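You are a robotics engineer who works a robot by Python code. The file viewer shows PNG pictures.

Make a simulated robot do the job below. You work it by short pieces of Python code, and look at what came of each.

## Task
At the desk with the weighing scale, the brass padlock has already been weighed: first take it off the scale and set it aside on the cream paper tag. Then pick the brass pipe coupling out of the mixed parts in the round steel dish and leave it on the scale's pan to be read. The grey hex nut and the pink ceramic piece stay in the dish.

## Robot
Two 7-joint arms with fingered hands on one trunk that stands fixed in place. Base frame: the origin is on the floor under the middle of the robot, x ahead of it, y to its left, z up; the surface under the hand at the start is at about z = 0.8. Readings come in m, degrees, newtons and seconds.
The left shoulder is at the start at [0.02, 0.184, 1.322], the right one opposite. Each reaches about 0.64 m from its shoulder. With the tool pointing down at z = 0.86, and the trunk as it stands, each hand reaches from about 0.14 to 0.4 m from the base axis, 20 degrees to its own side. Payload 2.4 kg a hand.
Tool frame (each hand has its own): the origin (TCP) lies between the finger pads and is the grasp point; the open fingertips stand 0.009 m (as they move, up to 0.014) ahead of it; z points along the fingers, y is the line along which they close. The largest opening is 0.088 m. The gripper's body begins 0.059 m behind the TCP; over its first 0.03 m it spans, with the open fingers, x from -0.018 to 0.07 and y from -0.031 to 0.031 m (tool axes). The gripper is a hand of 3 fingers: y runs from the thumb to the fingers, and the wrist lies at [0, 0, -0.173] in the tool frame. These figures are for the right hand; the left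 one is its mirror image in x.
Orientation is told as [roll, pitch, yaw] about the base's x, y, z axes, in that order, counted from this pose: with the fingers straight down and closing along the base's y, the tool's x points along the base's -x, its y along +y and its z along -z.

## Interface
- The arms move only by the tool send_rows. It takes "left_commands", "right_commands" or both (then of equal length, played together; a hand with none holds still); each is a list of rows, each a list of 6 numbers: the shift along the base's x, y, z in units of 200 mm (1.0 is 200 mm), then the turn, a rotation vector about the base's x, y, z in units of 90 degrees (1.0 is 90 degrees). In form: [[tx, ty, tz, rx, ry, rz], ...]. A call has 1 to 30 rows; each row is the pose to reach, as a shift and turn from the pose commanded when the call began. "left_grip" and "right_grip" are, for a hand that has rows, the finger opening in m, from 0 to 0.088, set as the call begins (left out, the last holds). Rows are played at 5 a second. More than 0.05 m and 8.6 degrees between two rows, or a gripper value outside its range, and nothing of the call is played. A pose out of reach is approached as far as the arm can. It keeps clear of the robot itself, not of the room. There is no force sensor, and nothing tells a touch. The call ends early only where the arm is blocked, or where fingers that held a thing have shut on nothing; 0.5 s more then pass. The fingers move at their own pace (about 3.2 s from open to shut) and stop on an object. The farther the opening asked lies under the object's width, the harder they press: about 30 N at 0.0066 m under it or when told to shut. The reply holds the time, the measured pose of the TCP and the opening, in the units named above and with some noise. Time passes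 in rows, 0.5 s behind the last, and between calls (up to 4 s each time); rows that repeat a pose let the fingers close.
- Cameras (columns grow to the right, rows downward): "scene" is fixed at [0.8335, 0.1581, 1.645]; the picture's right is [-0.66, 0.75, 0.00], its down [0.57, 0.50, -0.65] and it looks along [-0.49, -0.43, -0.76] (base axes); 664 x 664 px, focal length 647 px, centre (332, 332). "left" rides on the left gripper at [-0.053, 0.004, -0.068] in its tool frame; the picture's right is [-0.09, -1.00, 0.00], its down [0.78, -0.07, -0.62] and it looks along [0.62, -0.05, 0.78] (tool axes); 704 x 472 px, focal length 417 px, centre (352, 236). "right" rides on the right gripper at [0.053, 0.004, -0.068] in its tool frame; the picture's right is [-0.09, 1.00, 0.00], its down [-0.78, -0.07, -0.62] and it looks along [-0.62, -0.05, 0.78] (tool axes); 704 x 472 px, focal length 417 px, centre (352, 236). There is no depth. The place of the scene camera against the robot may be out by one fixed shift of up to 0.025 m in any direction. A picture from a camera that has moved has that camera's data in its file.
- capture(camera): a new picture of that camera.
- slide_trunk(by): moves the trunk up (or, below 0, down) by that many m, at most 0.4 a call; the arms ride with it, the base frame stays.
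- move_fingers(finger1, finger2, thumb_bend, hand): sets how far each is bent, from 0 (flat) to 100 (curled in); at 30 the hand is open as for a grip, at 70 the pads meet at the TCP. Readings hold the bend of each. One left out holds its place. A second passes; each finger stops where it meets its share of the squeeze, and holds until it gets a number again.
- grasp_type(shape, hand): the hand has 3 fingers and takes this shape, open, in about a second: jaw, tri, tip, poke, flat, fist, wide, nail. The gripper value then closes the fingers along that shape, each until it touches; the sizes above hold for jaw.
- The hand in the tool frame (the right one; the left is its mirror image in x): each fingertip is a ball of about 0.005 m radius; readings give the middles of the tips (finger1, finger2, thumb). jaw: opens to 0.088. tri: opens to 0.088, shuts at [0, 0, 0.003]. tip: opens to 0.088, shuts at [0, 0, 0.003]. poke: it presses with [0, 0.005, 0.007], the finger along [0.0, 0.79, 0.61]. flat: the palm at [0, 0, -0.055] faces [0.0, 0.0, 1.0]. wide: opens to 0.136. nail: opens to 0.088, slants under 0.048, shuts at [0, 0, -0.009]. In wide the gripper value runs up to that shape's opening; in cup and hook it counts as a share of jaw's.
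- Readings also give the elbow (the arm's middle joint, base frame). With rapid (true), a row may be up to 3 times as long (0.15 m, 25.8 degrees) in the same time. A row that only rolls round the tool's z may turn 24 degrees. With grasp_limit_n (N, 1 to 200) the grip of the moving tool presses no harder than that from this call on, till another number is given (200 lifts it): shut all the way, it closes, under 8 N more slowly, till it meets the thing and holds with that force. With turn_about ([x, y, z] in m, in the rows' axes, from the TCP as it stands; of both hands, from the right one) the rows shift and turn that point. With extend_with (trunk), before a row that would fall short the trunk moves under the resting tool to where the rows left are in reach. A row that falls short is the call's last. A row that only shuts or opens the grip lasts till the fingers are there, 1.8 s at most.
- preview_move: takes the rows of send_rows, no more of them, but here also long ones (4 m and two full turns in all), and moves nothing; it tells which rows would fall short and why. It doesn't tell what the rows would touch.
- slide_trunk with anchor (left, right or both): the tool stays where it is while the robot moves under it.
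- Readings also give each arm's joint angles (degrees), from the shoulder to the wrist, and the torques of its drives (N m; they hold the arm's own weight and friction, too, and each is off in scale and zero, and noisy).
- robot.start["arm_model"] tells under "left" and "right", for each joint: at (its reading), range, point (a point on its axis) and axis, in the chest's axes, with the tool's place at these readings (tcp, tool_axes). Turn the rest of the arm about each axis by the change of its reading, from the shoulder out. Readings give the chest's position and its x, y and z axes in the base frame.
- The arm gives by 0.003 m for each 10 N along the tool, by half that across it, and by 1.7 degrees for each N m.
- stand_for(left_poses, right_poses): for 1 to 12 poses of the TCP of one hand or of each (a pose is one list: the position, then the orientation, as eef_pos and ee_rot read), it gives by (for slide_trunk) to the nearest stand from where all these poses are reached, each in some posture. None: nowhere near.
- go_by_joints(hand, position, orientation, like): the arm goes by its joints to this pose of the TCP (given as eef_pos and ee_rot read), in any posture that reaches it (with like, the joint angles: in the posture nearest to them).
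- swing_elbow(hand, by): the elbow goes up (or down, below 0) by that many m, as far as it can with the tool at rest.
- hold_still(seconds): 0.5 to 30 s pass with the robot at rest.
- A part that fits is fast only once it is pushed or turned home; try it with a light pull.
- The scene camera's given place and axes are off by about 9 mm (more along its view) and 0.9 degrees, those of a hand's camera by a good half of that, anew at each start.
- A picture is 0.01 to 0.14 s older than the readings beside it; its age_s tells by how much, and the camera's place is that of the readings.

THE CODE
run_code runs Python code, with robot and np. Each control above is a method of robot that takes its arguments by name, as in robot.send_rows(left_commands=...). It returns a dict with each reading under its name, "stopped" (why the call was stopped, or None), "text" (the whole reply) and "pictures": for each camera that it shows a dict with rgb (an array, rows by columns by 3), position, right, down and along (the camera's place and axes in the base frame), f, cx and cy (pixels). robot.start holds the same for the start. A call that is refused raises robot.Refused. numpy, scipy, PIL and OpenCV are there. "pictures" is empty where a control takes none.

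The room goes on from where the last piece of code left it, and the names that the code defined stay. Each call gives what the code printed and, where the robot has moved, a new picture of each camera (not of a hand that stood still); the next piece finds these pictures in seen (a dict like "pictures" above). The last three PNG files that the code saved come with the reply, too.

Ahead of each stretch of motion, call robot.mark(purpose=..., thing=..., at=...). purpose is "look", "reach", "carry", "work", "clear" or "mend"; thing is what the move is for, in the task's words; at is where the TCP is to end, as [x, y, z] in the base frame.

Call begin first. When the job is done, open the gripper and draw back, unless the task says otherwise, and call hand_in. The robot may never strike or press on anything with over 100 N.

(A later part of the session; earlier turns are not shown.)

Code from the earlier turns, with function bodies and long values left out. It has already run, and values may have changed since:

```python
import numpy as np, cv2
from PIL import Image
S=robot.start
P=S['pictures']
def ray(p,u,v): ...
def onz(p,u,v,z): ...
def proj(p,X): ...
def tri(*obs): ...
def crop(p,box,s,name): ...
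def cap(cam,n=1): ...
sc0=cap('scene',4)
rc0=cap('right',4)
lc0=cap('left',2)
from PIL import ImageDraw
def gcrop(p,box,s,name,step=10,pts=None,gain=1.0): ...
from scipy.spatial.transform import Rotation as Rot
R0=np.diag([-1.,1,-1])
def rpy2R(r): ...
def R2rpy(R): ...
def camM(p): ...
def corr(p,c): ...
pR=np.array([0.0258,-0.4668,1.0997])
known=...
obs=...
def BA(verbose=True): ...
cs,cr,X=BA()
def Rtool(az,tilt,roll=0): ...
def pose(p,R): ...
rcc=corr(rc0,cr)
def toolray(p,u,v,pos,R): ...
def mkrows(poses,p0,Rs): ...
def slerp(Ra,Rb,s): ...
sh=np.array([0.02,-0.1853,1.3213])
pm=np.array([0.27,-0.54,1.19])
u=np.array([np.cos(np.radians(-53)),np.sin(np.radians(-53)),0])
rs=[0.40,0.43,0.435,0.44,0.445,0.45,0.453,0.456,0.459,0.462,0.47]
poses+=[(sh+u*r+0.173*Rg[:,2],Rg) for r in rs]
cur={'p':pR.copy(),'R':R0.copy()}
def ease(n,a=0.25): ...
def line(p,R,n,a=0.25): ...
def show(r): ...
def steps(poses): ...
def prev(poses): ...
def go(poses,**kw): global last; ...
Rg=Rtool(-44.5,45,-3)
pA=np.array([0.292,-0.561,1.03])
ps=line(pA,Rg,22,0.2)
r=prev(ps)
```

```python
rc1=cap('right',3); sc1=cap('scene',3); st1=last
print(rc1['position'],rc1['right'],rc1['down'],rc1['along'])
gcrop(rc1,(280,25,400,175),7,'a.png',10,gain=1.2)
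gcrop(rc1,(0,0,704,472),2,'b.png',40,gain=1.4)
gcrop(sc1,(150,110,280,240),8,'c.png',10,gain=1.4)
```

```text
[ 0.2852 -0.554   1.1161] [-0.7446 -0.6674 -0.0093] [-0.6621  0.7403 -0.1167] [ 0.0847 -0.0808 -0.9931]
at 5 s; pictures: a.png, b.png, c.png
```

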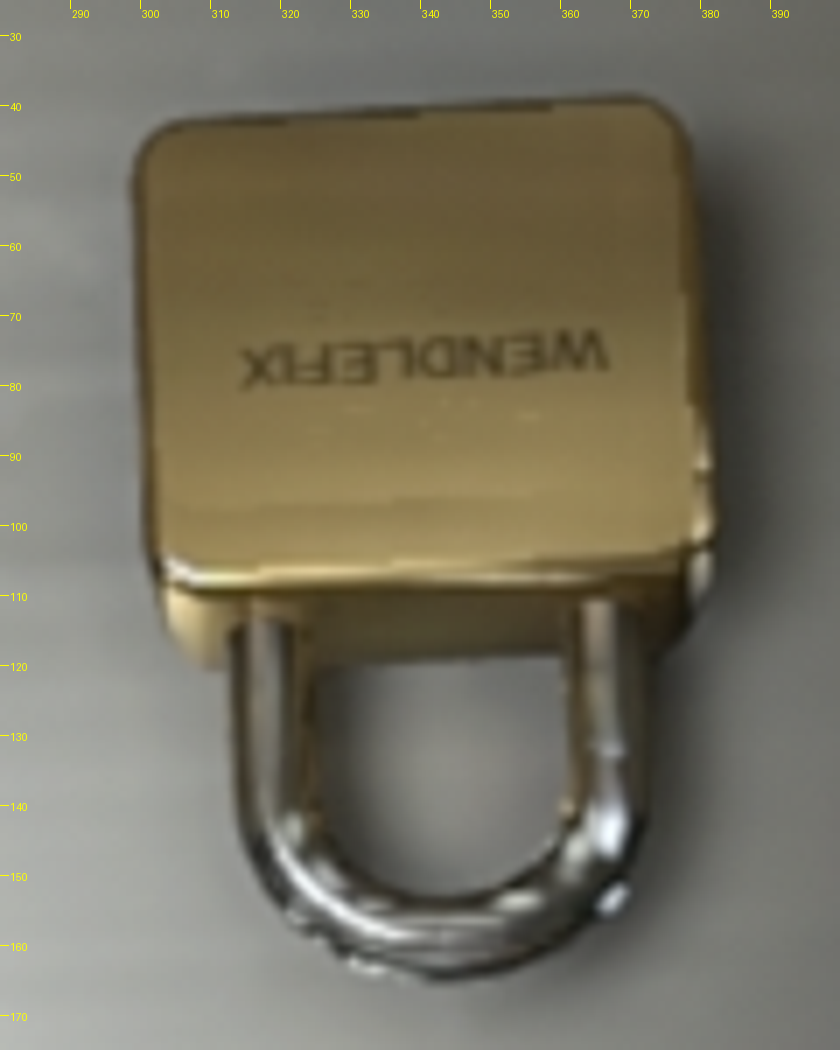

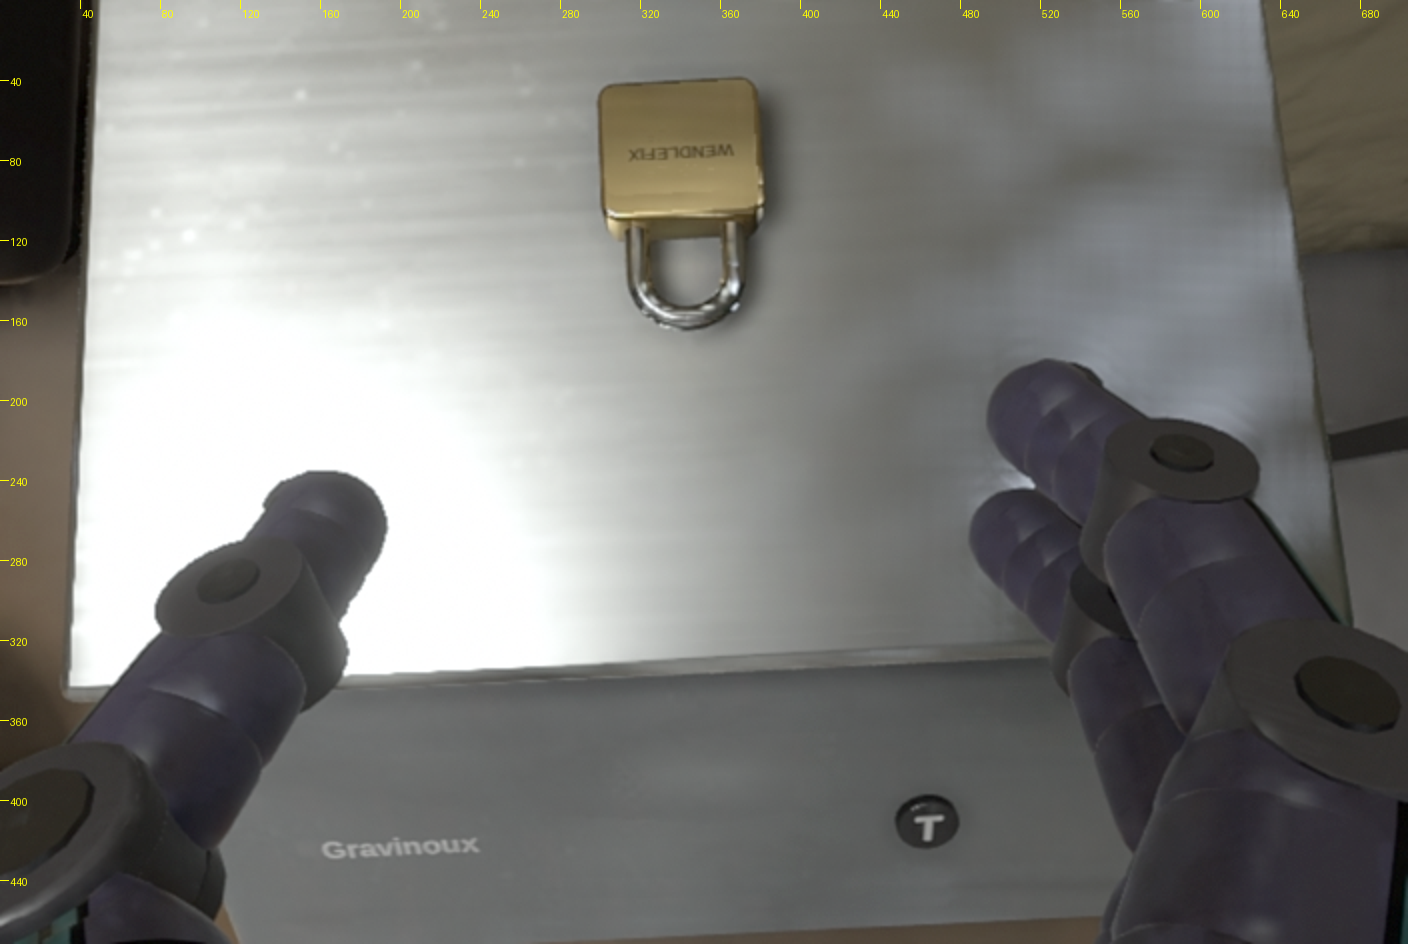

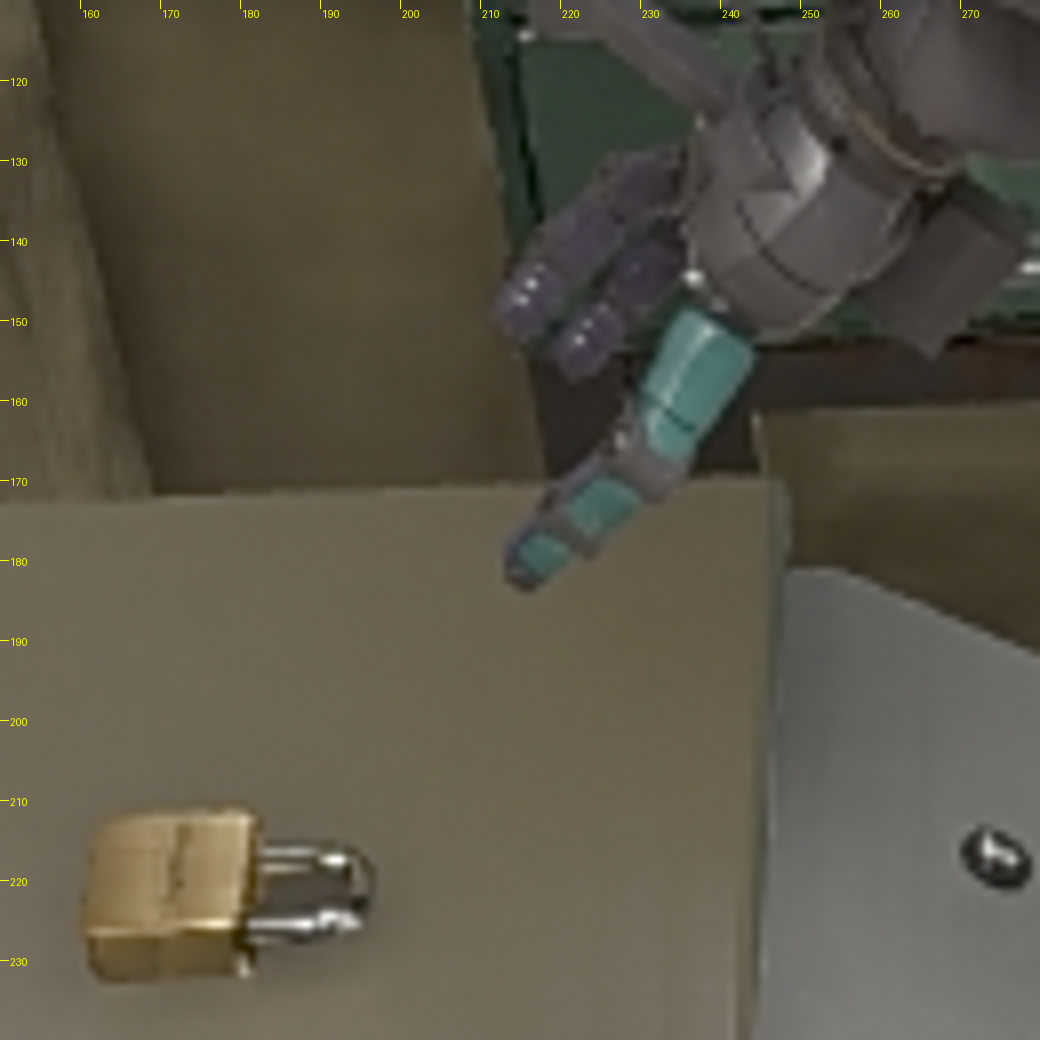

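```python
# tool pose from a hand-camera picture
Mc_t=R0.T@camM(rc0); 
Rst=rpy2R(S['right_ee_rot']); print('cam in tool',Rst.T@(np.array(P['right']['position'])-S['right_eef_pos']), (Rst.T@camM(P['right'])).round(4))
R1=rpy2R(st1['right_ee_rot']); p1=np.array(st1['right_eef_pos']); print(R1.T@(rc1['position']-p1),(R1.T@camM(rc1)).round(4))
print(Rg.T@(rc1['position']-pA),(Rg.T@camM(rc1)).round(4))
ct=np.array([0.053,0.0045,-0.068])
def toolpose(p):
    R=camM(p)@Mc_t.T; return np.array(p['position'])-R@ct,R
p1c,R1c=toolpose(rc1); print(p1c,R2rpy(R1c),toolpose(rc0)[0])
t1=np.array([[0.008,0.035,0.0035],[-0.008,0.035,0.0035],[0,-0.036,0.0035]]); T1=p1c+t1@R1c.T
known+=[('r',rc1,T1[0],(525,209),3),('r',rc1,T1[1],(512,270),3),('r',rc1,T1[2],(163,263),3),
        ('s',sc0,T1[0],(215,149.5),0.8),('s',sc0,T1[1],(222.3,154.5),0.8),('s',sc0,T1[2],(216.2,180.2),0.8)]
obs['bubble'].append(('r',rc1,(463.5,411.5)))
obs['panB'].append(('r',rc1,(32,346)))
obs['L1'].append(('r',rc1,(382,107))); obs['L2'].append(('r',rc1,(301,109.5))); obs['L3'].append(('r',rc1,(299,42.5))); obs['L4'].append(('r',rc1,(378,38.3)))
obs['Lb']=[('r',rc1,(343,119.3))]; obs.pop('Lb')
cs,cr,X=BA()
rcc=corr(rc1,cr)
L=np.array([X[k] for k in ['L1','L2','L3','L4']]); print('centre',L.mean(0),'w',np.linalg.norm(L[0]-L[1]),np.linalg.norm(L[2]-L[3]),'l',np.linalg.norm(L[1]-L[2]))
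d=L[2]+L[3]-L[0]-L[1]; print('az',np.degrees(np.arctan2(d[1],d[0])))
for z in [0.900,0.903,0.906]: print(z,onz(rcc,343,119.3,z),(L[0]+L[1])/2)
```

```text
cam in tool [ 0.05332637  0.00472531 -0.06769889] [[-0.082  -0.78   -0.6204]
 [ 0.9966 -0.0627 -0.0529]
 [ 0.0024 -0.6226  0.7825]]
[ 0.05255796  0.00455281 -0.06749802] [[-8.570e-02 -7.803e-01 -6.195e-01]
 [ 9.963e-01 -6.690e-02 -5.360e-02]
 [ 3.000e-04 -6.218e-01  7.832e-01]]
[ 0.05390798  0.00427987 -0.06770571] [[-0.0882 -0.7809 -0.6184]
 [ 0.9961 -0.07   -0.0538]
 [-0.0013 -0.6208  0.784 ]]
[ 0.29287751 -0.56138977  1.03042797] [  4.10562383  44.95874556 138.13783103] [ 0.0259 -0.4665  1.0996]
cost 11.09034774148428 109
scene [ 0.0189 -0.011  -0.0104] [-0.89 -0.99 -0.4 ] right [ 0.0026 -0.0055  0.0051] [ 0.29 -0.05 -0.07]
bubble [ 0.1957 -0.549   0.8655] [0.0006 0.0007 0.0013] [[0.2, 0.1], [0.3, 0.2], [0.3, -0.2]]
panA [ 0.1639 -0.6527  0.9051] [0.001  0.0011 0.0011] [[-0.0, 0.2], [-0.1, -0.1]]
panB [ 0.3856 -0.433   0.9049] [0.0009 0.0007 0.001 ] [[-0.4, 0.2], [-1.1, 1.2], [0.0, 0.9]]
panC [ 0.5435 -0.5903  0.9051] [0.0013 0.0015 0.0011] [[0.0, 0.2], [-0.3, -0.4]]
baseB [ 0.3174 -0.3779  0.8402] [0.0013 0.0011 0.0016] [[-0.2, -0.1], [0.4, -0.3]]
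baseA [ 0.1085 -0.5854  0.8423] [0.001  0.0013 0.002 ] [[-0.2, -0.1], [0.2, -0.2]]
nut [ 0.4227 -0.282   0.8324] [0.0015 0.0012 0.0017] [[0.1, 0.0], [-0.2, 0.2]]
L1 [ 0.3355 -0.6324  0.9209] [0.0007 0.0008 0.0011] [[0.5, -0.1], [0.3, 0.0], [0.0, -0.5]]
L2 [ 0.3634 -0.6054  0.921 ] [0.0007 0.0007 0.0011] [[-0.1, 0.1], [0.2, 0.0], [0.1, 0.1]]
L3 [ 0.3876 -0.63    0.921 ] [0.0008 0.0009 0.0011] [[-0.1, -0.1], [0.4, -0.8], [-0.1, -0.2]]
L4 [ 0.3602 -0.6572  0.921 ] [0.0008 0.0009 0.0011] [[0.2, -0.1], [-0.5, -0.0], [-0.3, -0.0]]
stain [ 0.1075 -0.3684  0.7984] [0.0028 0.0027 0.0046] [[-0.0, -0.0], [0.0, -0.0]]
[[1.1, -0.5], [-0.0, 1.2], [-0.6, 0.5], [-0.1, 0.8], [0.3, 0.1], [-0.3, 0.1], [0.5, 0.0], [-1.0, -0.9], [1.4, 0.6], [-1.7, -1.8], [-1.6, 0.6], [2.9, -0.3], [-0.4, -0.4], [0.1, -0.0], [0.0, -0.3]]
centre [ 0.36164523 -0.63124404  0.9209773 ] w 0.03878522275313587 0.03860050767331412 l 0.0344754895324162
az -45.26331217855508
0.9 [ 0.35149605 -0.62123529  0.9       ] [ 0.34941755 -0.61890345  0.92096473]
0.903 [ 0.35058715 -0.62037023  0.903     ] [ 0.34941755 -0.61890345  0.92096473]
0.906 [ 0.34967825 -0.61950517  0.906     ] [ 0.34941755 -0.61890345  0.92096473]
at 5 s; pictures: none, as the robot has not moved
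```

```python
robot.mark(purpose='reach',thing='brass padlock',at=[0.360,-0.630,0.920])
last=robot.slide_trunk(by=-0.33,anchor='right'); show(last); print(last['text'][:300])
```

```text
stopped None
time_s 10.3
right_eef_pos [0.293, -0.5612, 1.0309]
right_ee_rot [4.2, 45.0, 138.3]
right_grip_width 0.0605
right_bend [43.0, 43.0, 43.0]
right_fingertips [[0.0075, 0.0355, 0.0037], [-0.0078, 0.0347, 0.0043], [-0.0007, -0.036, 0.003]]
right_joint angles [96.0, 20.0, -125.4, 83.3, -55.2, 94.5, -139.3]
right_joint torques [5.67, -0.15, -2.48, -0.09, 0.1, -0.08, 0.05]
right_elbow [0.2322, -0.287, 1.031]
chest position [0.0001, -0.0003, 0.9916]
left_eef_pos [0.2757, -0.0146, 0.7787]
time_s: 10.3
left_eef_pos: [0.2757, -0.0146, 0.7787]
left_ee_rot: [0.0, -0.1, 0.0]
left_grip_width: 0.088
left_shape: jaw
left_bend: [30.0, 30.0, 30.0]
left_fingertips: [[-0.0081, 0.05, 0.0037], [0.0078, 0.0495, 0.0022], [-0.0006, -0.0501, 0.0028]]
left_joint angles: [109.8, 3.7, 59.8, 103.5, 105.0,
at 10 s; pictures: scene, left
```

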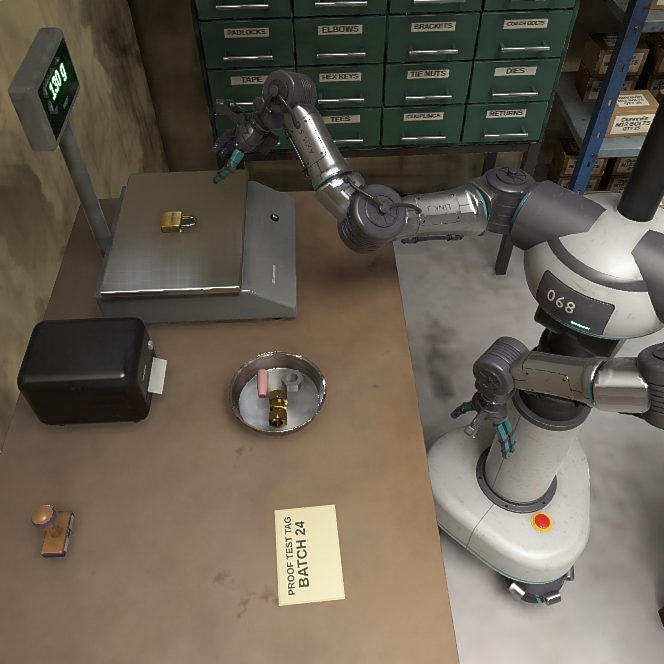

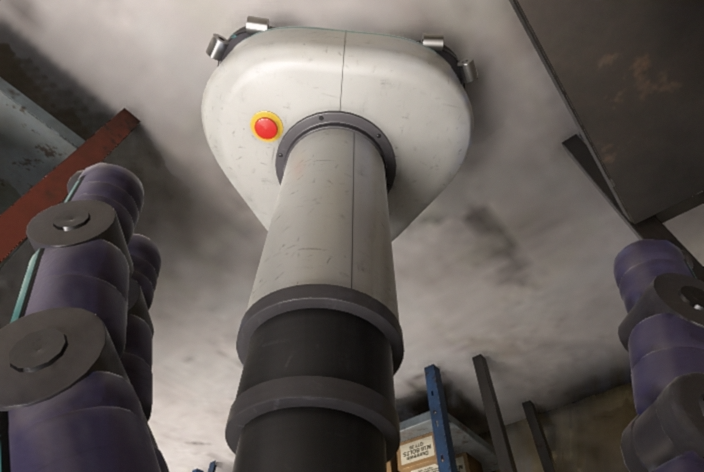

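```python
off=np.array([0.0009,-0.0003,0.0007]); cur['p']=cur['p']+off   # measured minus commanded
scc=corr(sc0,cs)
gcrop(sc0,(260,490,360,620),8,'a.png',10)
TAG=np.array([onz(scc,*a,.8) for a in [(275.5,510),(335,504),(345,599),(279,605.5)]]); print(TAG,TAG.mean(0))
from scipy.interpolate import CubicSpline, PchipInterpolator
def bez(cp,s):
    cp=[np.array(c,float) for c in cp]
    while len(cp)>1: cp=[a+(b-a)*s for a,b in zip(cp,cp[1:])]
    return cp[0]
Rg=Rtool(-45.1,45,-3); pG=np.array([0.3591,-0.6287,0.9195])
app=[(bez([cur['p'],pG+[-0.012,0.012,0.035],pG],s),slerp(cur['R'],Rg,s)) for s in ease(11,0.35)]
sh=np.array([0.02,-0.1845,0.9916])
def polar(p): d=np.array(p)[:2]-sh[:2]; return np.hypot(*d),np.degrees(np.arctan2(d[1],d[0]))
def unpolar(r,a,z): return np.array([sh[0]+r*np.cos(np.radians(a)),sh[1]+r*np.sin(np.radians(a)),z])
pT=np.array([0.584,-0.092,0.814]); RT=Rtool(10,45,-3)
print(polar(pT),np.linalg.norm(pT-0.173*RT[:,2]-sh),np.linalg.norm(pG-0.173*Rg[:,2]-sh))
r0,a0=polar(pG); r1,a1=polar(pT)
car=[(pG+[0,0,0.03],Rg)]+[(unpolar(r0+(r1-r0)*s-0.05*np.sin(np.pi*s),a0+(a1-a0)*s,0.96-0.1*s**3),slerp(Rg,RT,s)) for s in np.linspace(0,1,13)[1:]]+[(pT,RT)]
prev(app+car)
```

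```text
[[ 0.58769765 -0.15640824  0.8       ]
 [ 0.52494491 -0.10005221  0.8       ]
 [ 0.61328529 -0.00318926  0.8       ]
 [ 0.67591198 -0.06065985  0.8       ]] [ 0.60045996 -0.08007739  0.8       ]
(np.float64(0.5715349945541393), np.float64(9.313994618886053)) 0.45257307008894543 0.4396959046766379
(np.float64(0.057528421778945814), np.float64(4.591666666666673)) every row is in reach
right fingertips at the last pose, as now bent (base frame): [[0.598, -0.124, 0.819], [0.587, -0.126, 0.808], [0.58, -0.055, 0.81]]
at 10 s; pictures: scene, a.png
```

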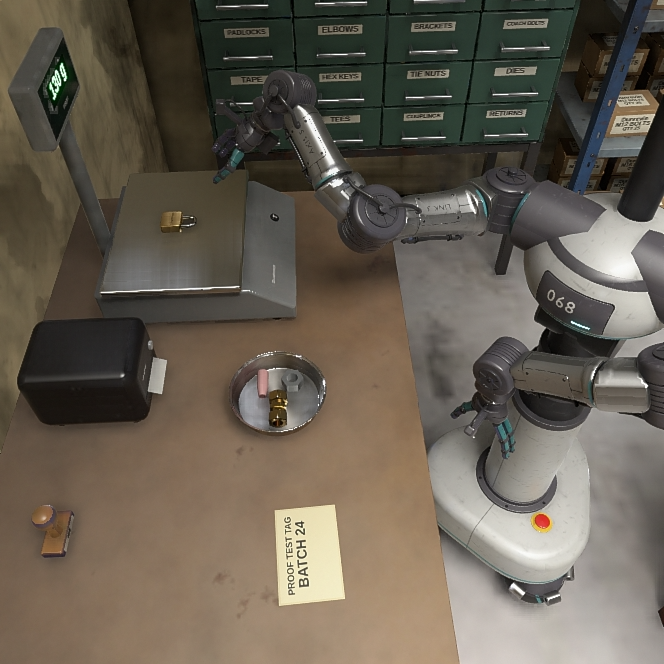

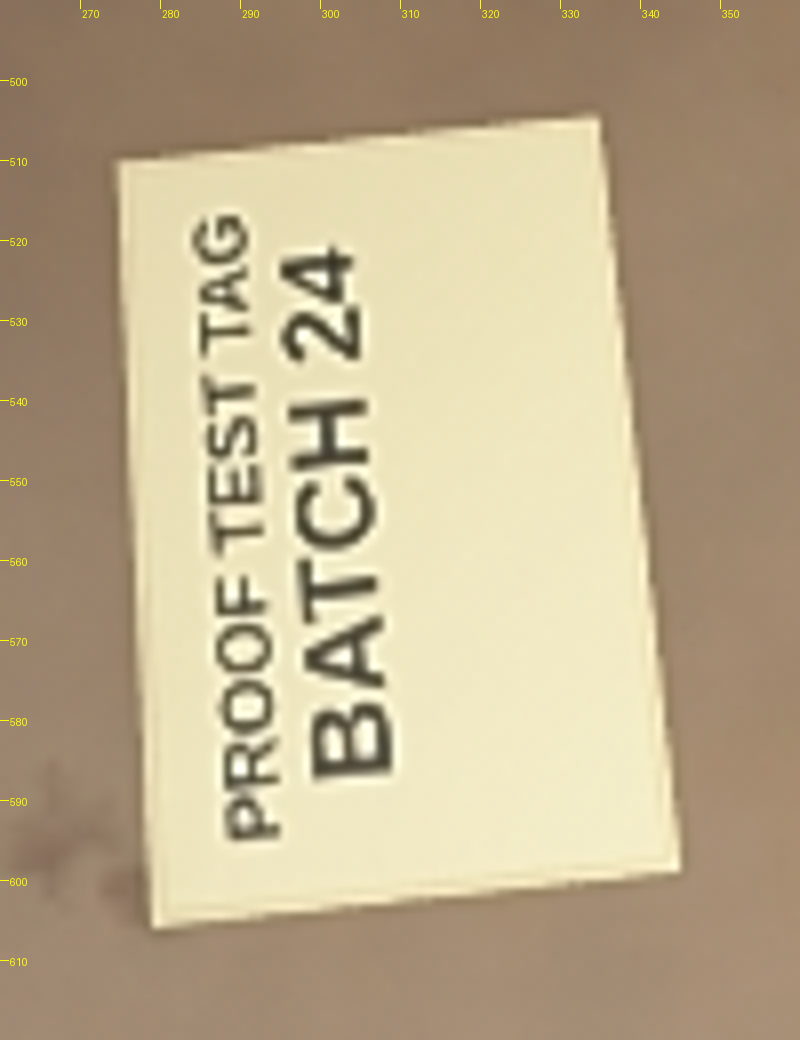

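```python
robot.mark(purpose='reach',thing='brass padlock',at=pG.tolist())
go(app)
rc2=cap('right',2); sc2=cap('scene',2)
gcrop(sc2,(130,160,250,270),8,'a.png',10,gain=1.3)
rcc=corr(rc2,cr)
gcrop(rc2,(0,0,704,472),2,'b.png',40,gain=1.3,pts=[proj(rcc,l) for l in L])
```

```text
aim [ 0.3591 -0.6287  0.9195] [  4.2  44.9 137.9]
stopped None
time_s 12.7
right_eef_pos [0.359, -0.6285, 0.9193]
right_ee_rot [4.2, 44.9, 137.8]
right_grip_width 0.0605
right_bend [43.0, 43.0, 43.0]
right_fingertips [[0.0075, 0.0355, 0.0037], [-0.0078, 0.0347, 0.0043], [-0.0007, -0.036, 0.003]]
right_joint angles [85.8, 32.2, -112.9, 49.7, -47.7, 67.3, -125.7]
right_joint torques [5.31, 0.4, -1.58, 1.0, 0.13, -0.16, -0.03]
right_elbow [0.2098, -0.334, 0.9891]
chest position [0.0001, -0.0004, 0.9918]
left_eef_pos [0.2758, -0.0146, 0.7786]
at 13 s; pictures: scene, right, a.png, b.png
```

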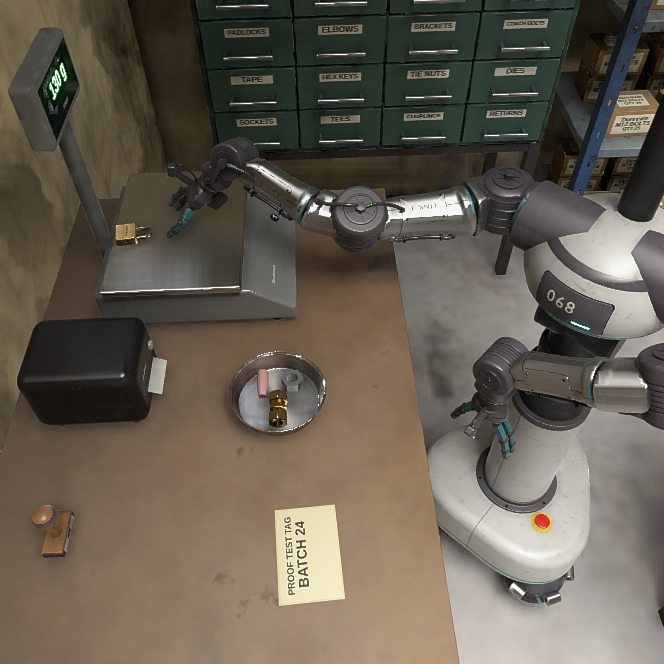

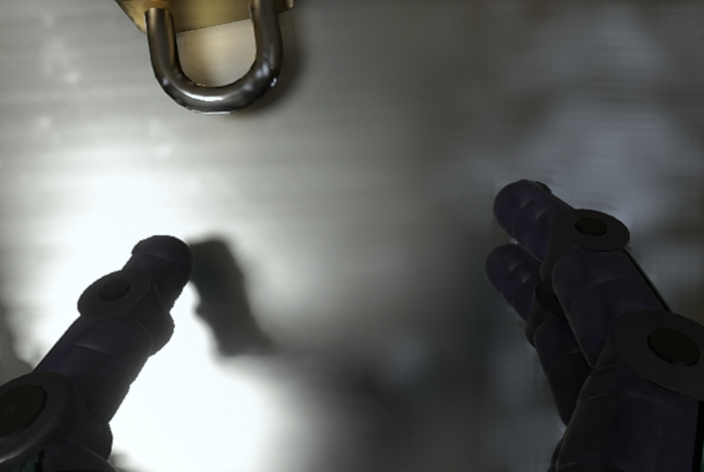

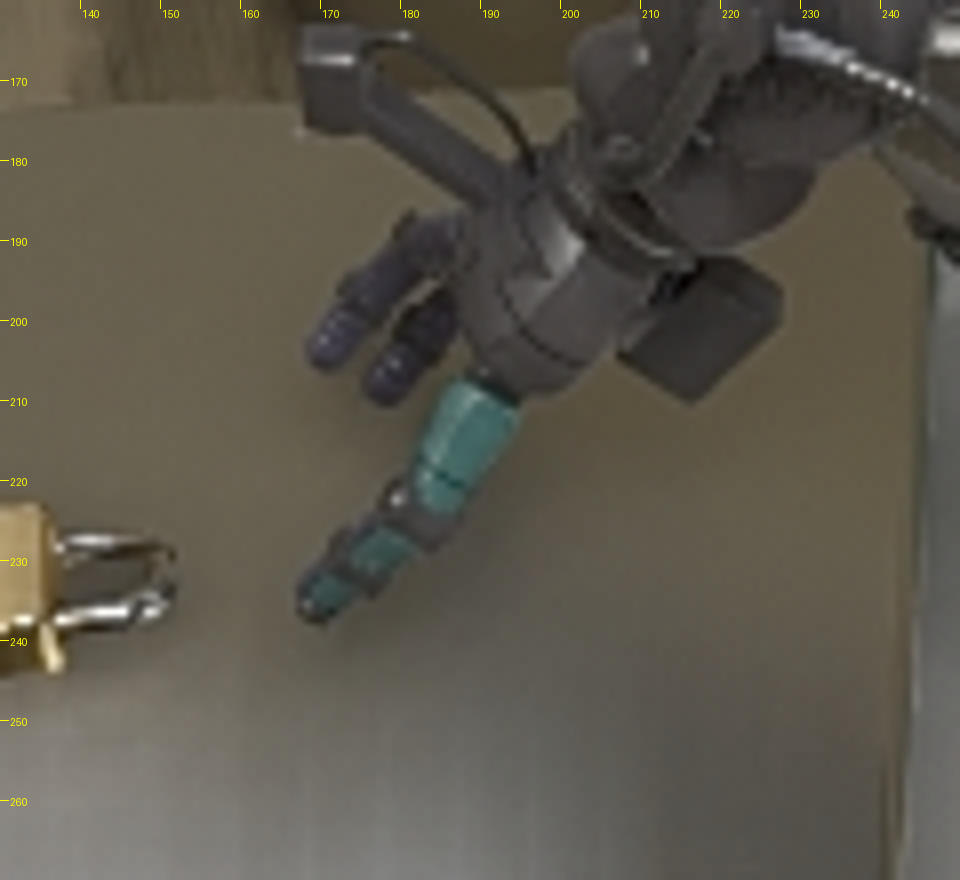

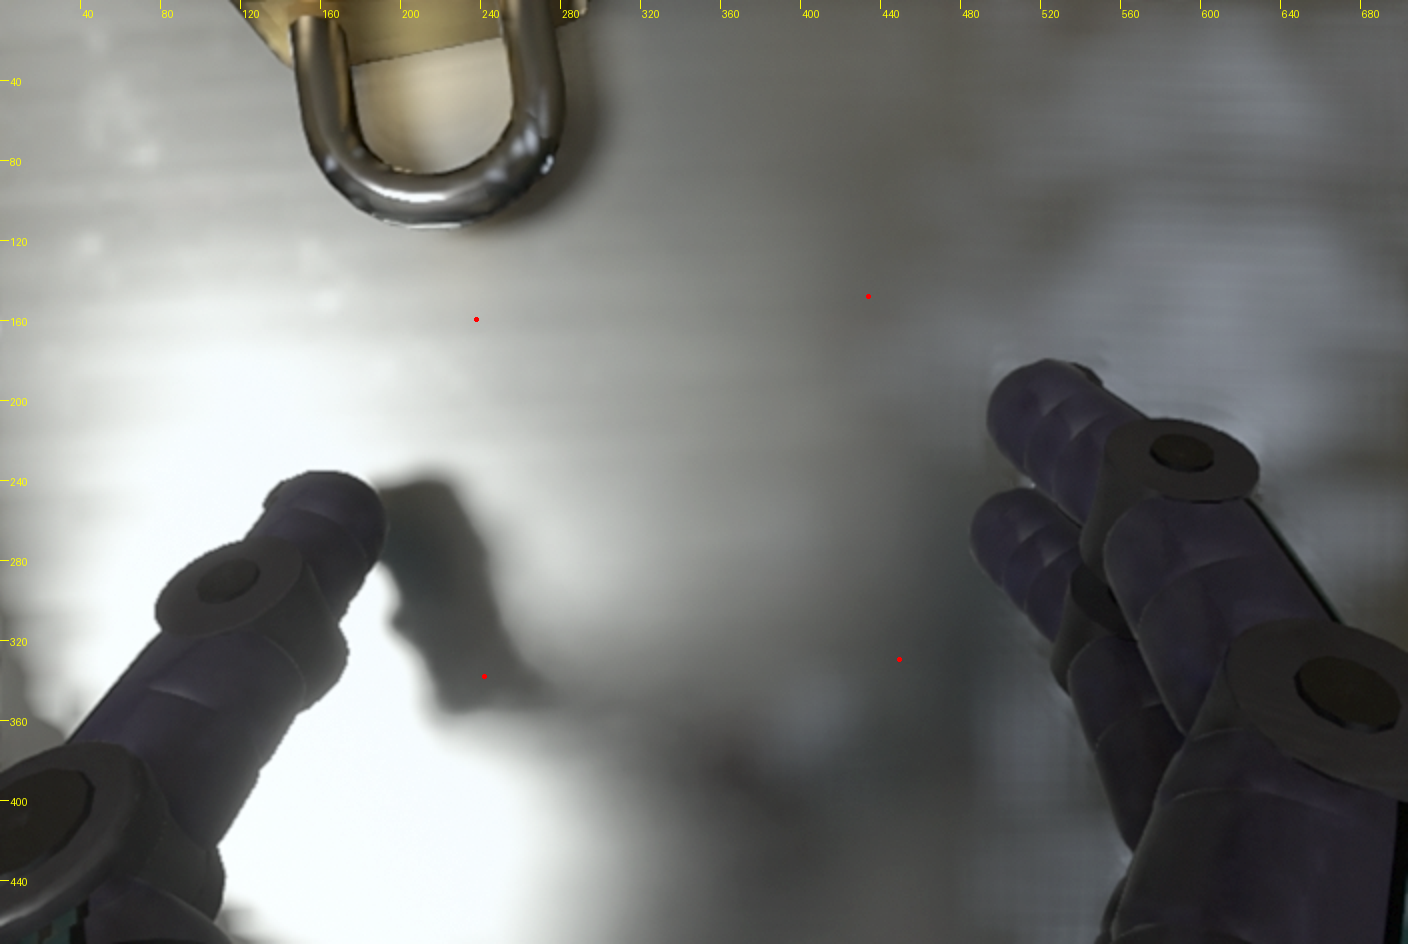

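```python
rc2b=cap('right',3); sc2=cap('scene',4)
print('diff',np.abs(rc2b['rgb'].astype(float)-rc2['rgb'])[0:130,100:320].mean())
gcrop(sc2,(95,200,185,265),12,'a.png',10,gain=1.3)
gcrop(rc2b,(90,0,330,140),5,'b.png',10,gain=1.3)
gcrop(sc2,(0,20,110,160),6,'c.png',10)
rcc=corr(rc2b,cr)
for n,uv,z in [('edge1',(176,33),.9055),('edge2',(251,18.5),.9055),('legL',(161,20),.9132),('legR',(265,0),.9132),('apex',(222,100),.9132)]:
    q=onz(rcc,*uv,z); print(n,q.round(4),np.round(polar(q),3))
q=onz(scc,126,231,.921); print(q,polar(q))
```

```text
diff 7.090920745920746
edge1 [ 0.4276 -0.6437  0.9055] [  0.614 -48.403]
edge2 [ 0.4164 -0.6586  0.9055] [  0.618 -50.099]
legL [ 0.4264 -0.6423  0.9132] [  0.612 -48.403]
legR [ 0.412  -0.6614  0.9132] [  0.617 -50.578]
apex [ 0.4029 -0.6377  0.9132] [  0.593 -49.806]
[ 0.43470811 -0.66381255  0.921     ] (np.float64(0.6338164823540252), np.float64(-49.13316903565628))
at 13 s; pictures: a.png, b.png, c.png
```

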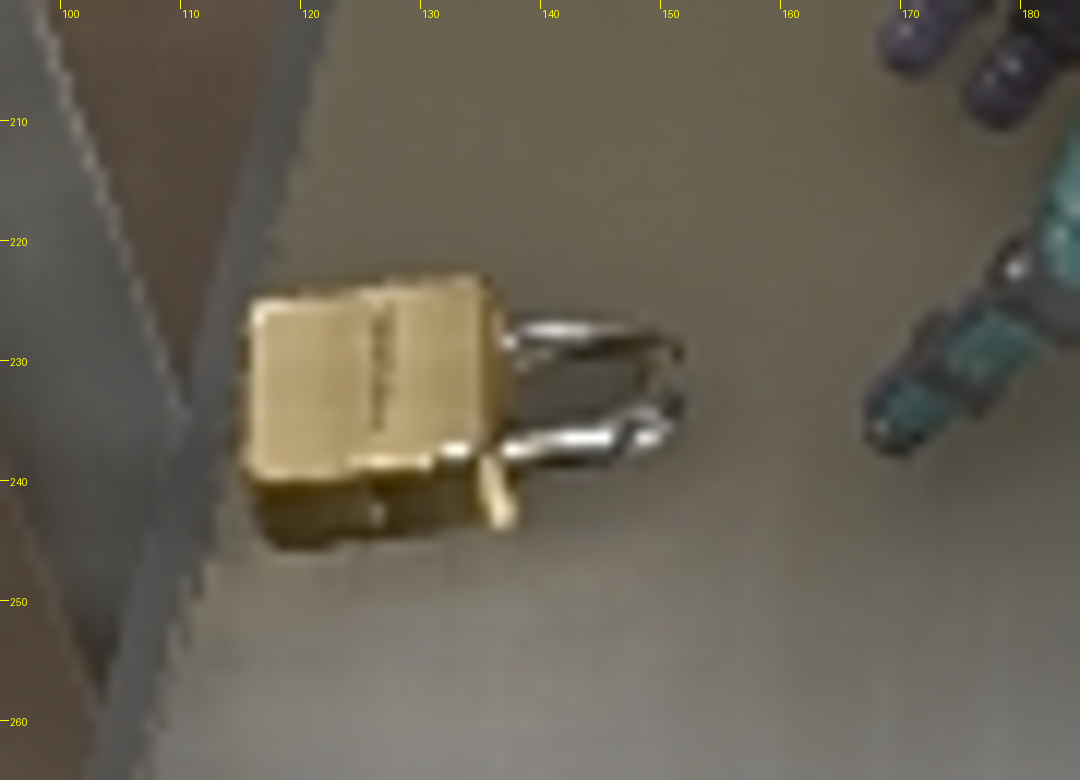

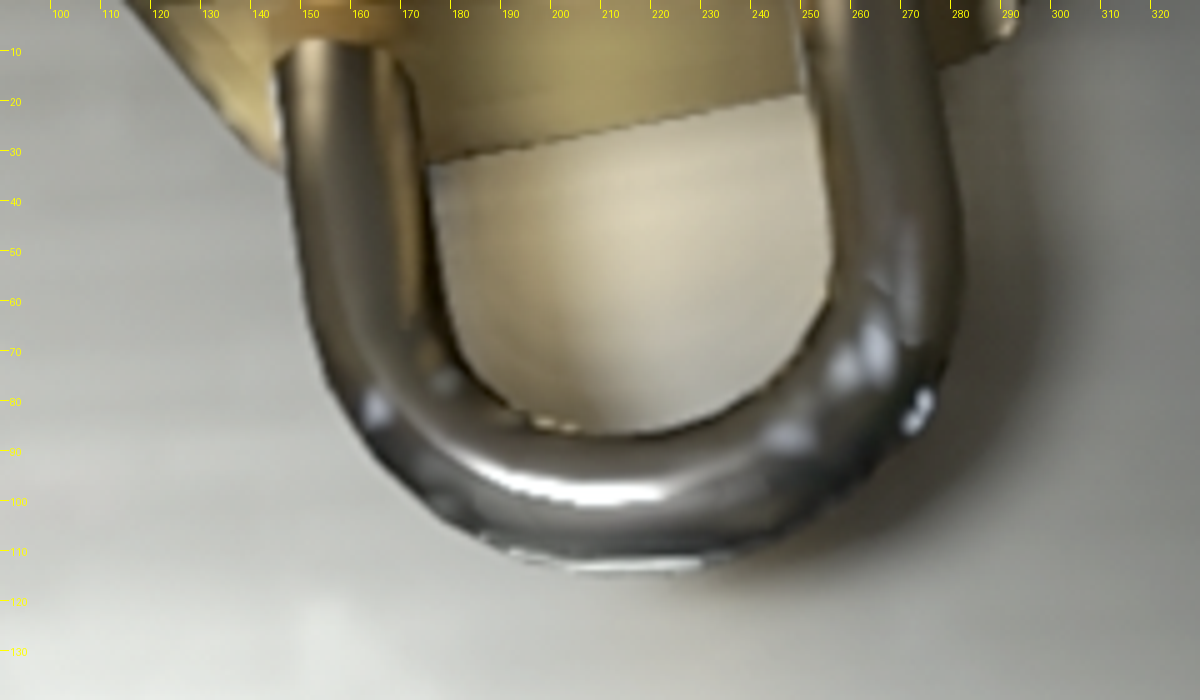

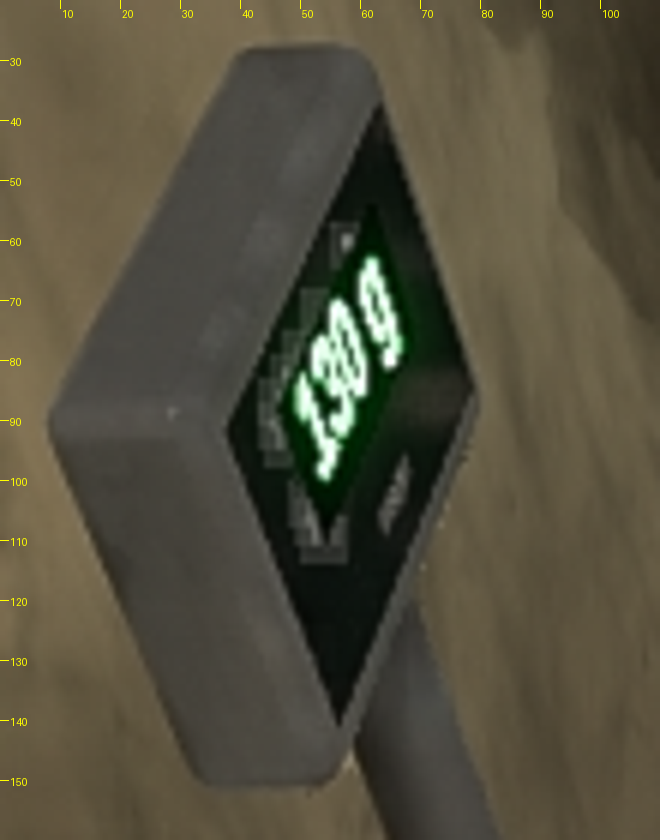

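```python
p2c,R2c=toolpose(rc2b); T2=p2c+t1@R2c.T
known+=[('s',sc0,T2[0],(171,203.2),0.8),('s',sc0,T2[1],(178.2,207.8),0.8),('s',sc0,T2[2],(170.2,234.6),0.8)]
cs,cr,X=BA(False); scc=corr(sc0,cs); print(cs,cr,X['panB'],X['L1'])
def intool(cam,p,R):
    q=dict(cam); q['position']=R.T@(cam['position']-p)
    for k in ['right','down','along']: q[k]=R.T@cam[k]
    return q
c0,c1,c2=intool(scc,pR,R0),intool(scc,p1c,R1c),intool(scc,p2c,R2c)
print('box corner',tri((c0,352.6,42.9),(c1,266.5,154.5),(c2,216.3,210.5)))
def ony(c,u,v,y): o,d=ray(c,u,v); return (o+d*(y-o[1])/d[1]).round(4)
for uv in [(216.3,210.5),(207,204),(228,200.5)]: print(ony(c2,*uv,-0.01))
# rectified top views
def rect(p,c,z,ctr,az,half,res,name,gain=1.3,marks=()):
    q=corr(p,c); n=int(2*half/res); a=np.radians(az)
    f=np.array([np.cos(a),np.sin(a),0]); r=np.array([np.sin(a),-np.cos(a),0])
    g=(np.arange(n)+.5)*res-half
    W=np.array([ctr[0],ctr[1],z])+g[None,:,None]*r-g[:,None,None]*f
    d=W-q['position']; zz=d@q['along']
    u=q['cx']+q['f']*(d@q['right'])/zz-.5; v=q['cy']+q['f']*(d@q['down'])/zz-.5
    im=cv2.remap(np.asarray(p['rgb'],np.uint8),u.astype(np.float32),v.astype(np.float32),cv2.INTER_CUBIC)
    im=Image.fromarray((255*(im/255.)**(1/gain)).astype(np.uint8)); D=ImageDraw.Draw(im,'RGBA')
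    for k in np.arange(-int(half*100),int(half*100)+1):
        t=(k*.01+half)/res; col=(255,0,0,130) if k==0 else (0,255,255,70)
        D.line([(t,0),(t,n)],fill=col); D.line([(0,t),(n,t)],fill=col); D.text((t+2,2),str(k*10),fill=(255,255,0)); D.text((2,t+2),str(-k*10),fill=(255,255,0))
    for m in marks:
        e=np.array(m)[:2]-np.array(ctr)[:2]; x=(e@r[:2]+half)/res; y=(half-e@f[:2])/res; D.ellipse([x-3,y-3,x+3,y+3],fill=(255,0,255))
    im.save(name)
rect(rc2b,cr,0.9132,(0.4205,-0.652),-37,0.04,0.0001,'a.png')
rect(rc1,cr,0.9132,(0.3494,-0.6189),-45.2,0.04,0.0001,'b.png')
rect(sc2,cs,0.9055,(0.4205,-0.652),-37,0.08,0.0002,'c.png')
```

```text
[ 0.01742799 -0.01125355 -0.01133632 -0.01620463 -0.01570585 -0.00798889] [ 0.0025401  -0.0054242   0.00515586  0.00578609 -0.00076    -0.00094987] [ 0.38589533 -0.43282977  0.90434186] [ 0.33564478 -0.6326094   0.92028483]
box corner (array([-0.03824283, -0.01018817, -0.07299336]), [array([-0.6,  0.3]), array([-0.5, -1. ]), array([0.3, 0.4])])
[-0.0375 -0.01   -0.0732]
[-0.0171 -0.01   -0.0745]
[-0.0385 -0.01   -0.1045]
at 13 s; pictures: a.png, b.png, c.png
```

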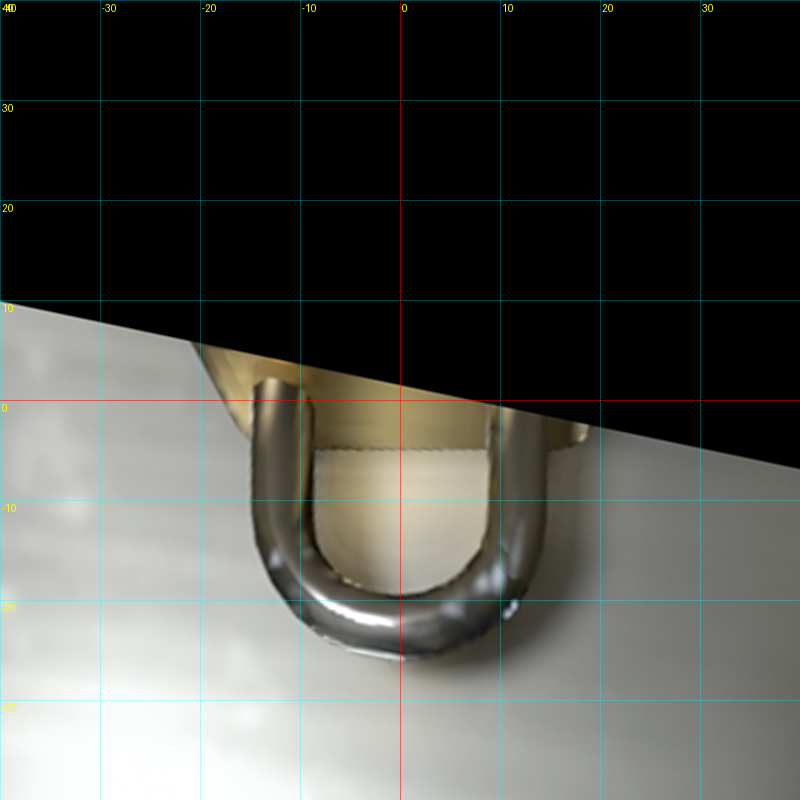

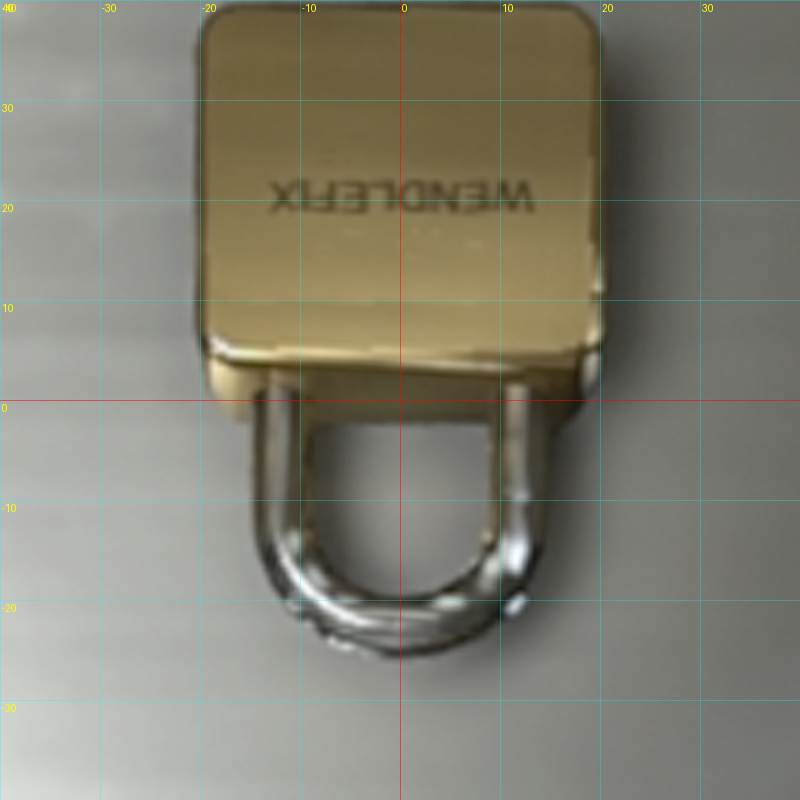

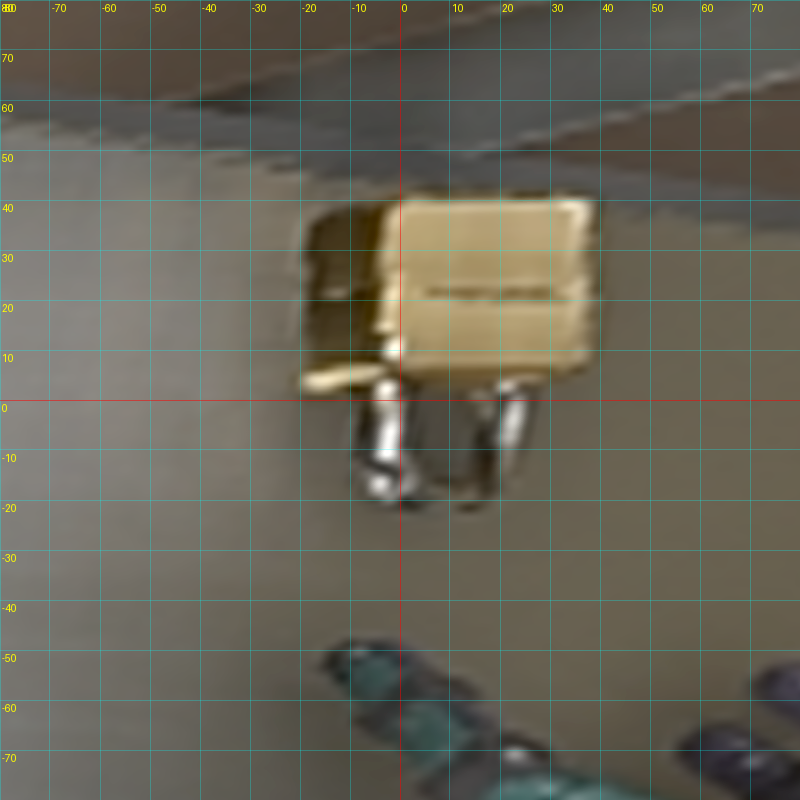

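```python
sh=np.array([0.0198,-0.1845,0.9918])
def hv(az): a=np.radians(az); return np.array([np.cos(a),np.sin(a),0])
face=np.array([0.4206,-0.6519,0.9142])
pc=np.array([-0.004,-0.0003,0.0035])
def pinch(az,t,s=-0.0078):
    R=Rtool(az,t)@Rot.from_euler('z',-10.5,degrees=True).as_matrix()
    c=face+s*hv(-37); return c-R@pc,R
for az in [-37,-39,-41]:
  for t in [62,64,65,66,67]:
    p,R=pinch(az,t)
    pts=np.array([[0,-0.0205,.0035],[-0.008,0.02,.0035],[0,-0.029,.0035],[-0.038,-0.011,-0.073],[-0.038,0.011,-0.073]])
    print(az,t,p.round(4),'wrist',np.linalg.norm(p-0.173*R[:,2]-sh).round(4),(p-0.173*R[:,2])[2].round(3),(p+pts@R.T)[:,2].round(4))
pS,RS=pinch(-39,65)
ps=[(bez([cur['p'],cur['p']+[0.012,0.006,0.008],pS-0.02*hv(-37)+[0,0,0.006],pS],s),slerp(cur['R'],RS,min(1,s*1.15))) for s in ease(12,0.35)]
prev(ps)
# finger clearance to the padlock on the way (padlock frame: right, forward, z)
A=np.array([[np.sin(np.radians(-37)),-np.cos(np.radians(-37)),0],hv(-37),[0,0,1]])
for p,R in ps:
    print([ (A@(p+R@q-face)*1000).round(1).tolist() for q in ([0,-0.029,.0035],[-0.008,0.0285,.0035])],np.linalg.norm(p-0.173*R[:,2]-sh).round(4))
```

```text
-37 62 [ 0.4137 -0.6461  0.9194] wrist 0.459 1.001 [0.9144 0.914  0.9131 0.9189 0.9224]
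-37 64 [ 0.4135 -0.646   0.9193] wrist 0.4561 0.995 [0.9144 0.914  0.913  0.9159 0.9195]
-37 65 [ 0.4134 -0.646   0.9193] wrist 0.4548 0.992 [0.9144 0.914  0.913  0.9145 0.9181]
-37 66 [ 0.4134 -0.6459  0.9193] wrist 0.4535 0.99 [0.9144 0.914  0.913  0.913  0.9167]
-37 67 [ 0.4133 -0.6459  0.9192] wrist 0.4523 0.987 [0.9144 0.914  0.913  0.9115 0.9152]
-39 62 [ 0.4137 -0.6461  0.9194] wrist 0.4576 1.001 [0.9144 0.914  0.9131 0.9189 0.9224]
-39 64 [ 0.4136 -0.646   0.9193] wrist 0.4547 0.995 [0.9144 0.914  0.913  0.9159 0.9195]
-39 65 [ 0.4135 -0.6459  0.9193] wrist 0.4533 0.992 [0.9144 0.914  0.913  0.9145 0.9181]
-39 66 [ 0.4134 -0.6459  0.9193] wrist 0.452 0.99 [0.9144 0.914  0.913  0.913  0.9167]
-39 67 [ 0.4134 -0.6458  0.9192] wrist 0.4508 0.987 [0.9144 0.914  0.913  0.9115 0.9152]
-41 62 [ 0.4137 -0.6461  0.9194] wrist 0.4564 1.001 [0.9144 0.914  0.9131 0.9189 0.9224]
-41 64 [ 0.4136 -0.646   0.9193] wrist 0.4535 0.995 [0.9144 0.914  0.913  0.9159 0.9195]
-41 65 [ 0.4135 -0.6459  0.9193] wrist 0.4521 0.992 [0.9144 0.914  0.913  0.9145 0.9181]
-41 66 [ 0.4135 -0.6458  0.9193] wrist 0.4508 0.99 [0.9144 0.914  0.913  0.913  0.9167]
-41 67 [ 0.4134 -0.6458  0.9192] wrist 0.4495 0.987 [0.9144 0.914  0.913  0.9115 0.9152]
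(np.float64(0.008633717740101373), np.float64(3.5602551263690287)) every row is in reach
right fingertips at the last pose, as now bent (base frame): [[0.4, -0.677, 0.931], [0.393, -0.675, 0.916], [0.435, -0.617, 0.912]]
[[-10.3, -56.4, 1.6], [46.1, -69.9, -0.9]] 0.4391
[[-11.9, -55.6, 2.6], [44.7, -68.4, 0.1]] 0.4374
[[-14.5, -53.7, 3.8], [42.3, -65.3, 1.6]] 0.4352
[[-17.8, -50.1, 5.0], [39.4, -60.1, 3.3]] 0.4335
[[-21.2, -44.4, 5.6], [36.3, -52.5, 4.5]] 0.4332
[[-24.0, -37.6, 5.3], [33.7, -43.8, 5.0]] 0.4345
[[-26.2, -30.2, 4.4], [31.7, -34.5, 4.9]] 0.4374
[[-27.8, -22.4, 2.8], [30.2, -24.9, 4.3]] 0.4413
[[-28.6, -15.9, 1.1], [29.4, -16.9, 3.4]] 0.4453
[[-28.9, -11.1, -0.1], [29.1, -12.0, 2.2]] 0.4497
[[-28.9, -8.3, -0.9], [29.1, -9.2, 1.5]] 0.4524
[[-28.9, -7.3, -1.2], [29.0, -8.3, 1.2]] 0.4533
at 13 s; pictures: scene
```

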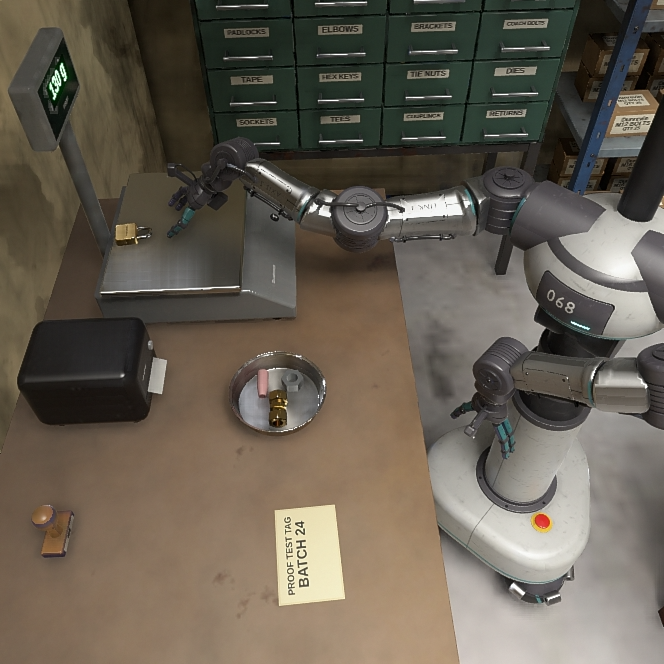

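```python
pS,RS=pinch(-38,65)
ps=[(bez([cur['p'],cur['p']+[0.012,0.003,0.007],pS-0.02*hv(-37)+[0,0,0.005],pS],s),slerp(cur['R'],RS,min(1,s*1.1))) for s in ease(11,0.35)]
robot.mark(purpose='mend',thing='brass padlock',at=pS.tolist())
go(ps,right_grip=0.047)
rc3=cap('right',2); sc3=cap('scene',2)
gcrop(sc3,(100,170,240,280),7,'a.png',10,gain=1.3)
rect(rc3,cr,0.9137,(0.4205,-0.652),-37,0.045,0.0001,'b.png')
```

```text
aim [ 0.4135 -0.6459  0.9193] [ 21.3  63.  165.7]
stopped None
time_s 15.1
right_eef_pos [0.4128, -0.6453, 0.9185]
right_ee_rot [20.9, 63.1, 165.4]
right_grip_width 0.0467
right_bend [49.0, 49.0, 49.0]
right_fingertips [[0.0082, 0.0287, 0.0027], [-0.0079, 0.0292, 0.0032], [0.0003, -0.0288, 0.0036]]
right_joint angles [81.3, 36.7, -107.1, 37.2, -24.0, 46.0, -149.7]
right_joint torques [5.76, 1.01, -1.41, 0.97, 0.11, -0.16, 0.06]
right_elbow [0.1948, -0.3468, 0.9724]
chest position [0.0, -0.0005, 0.9918]
left_eef_pos [0.276, -0.0149, 0.7783]
at 15 s; pictures: scene, right, a.png, b.png
```

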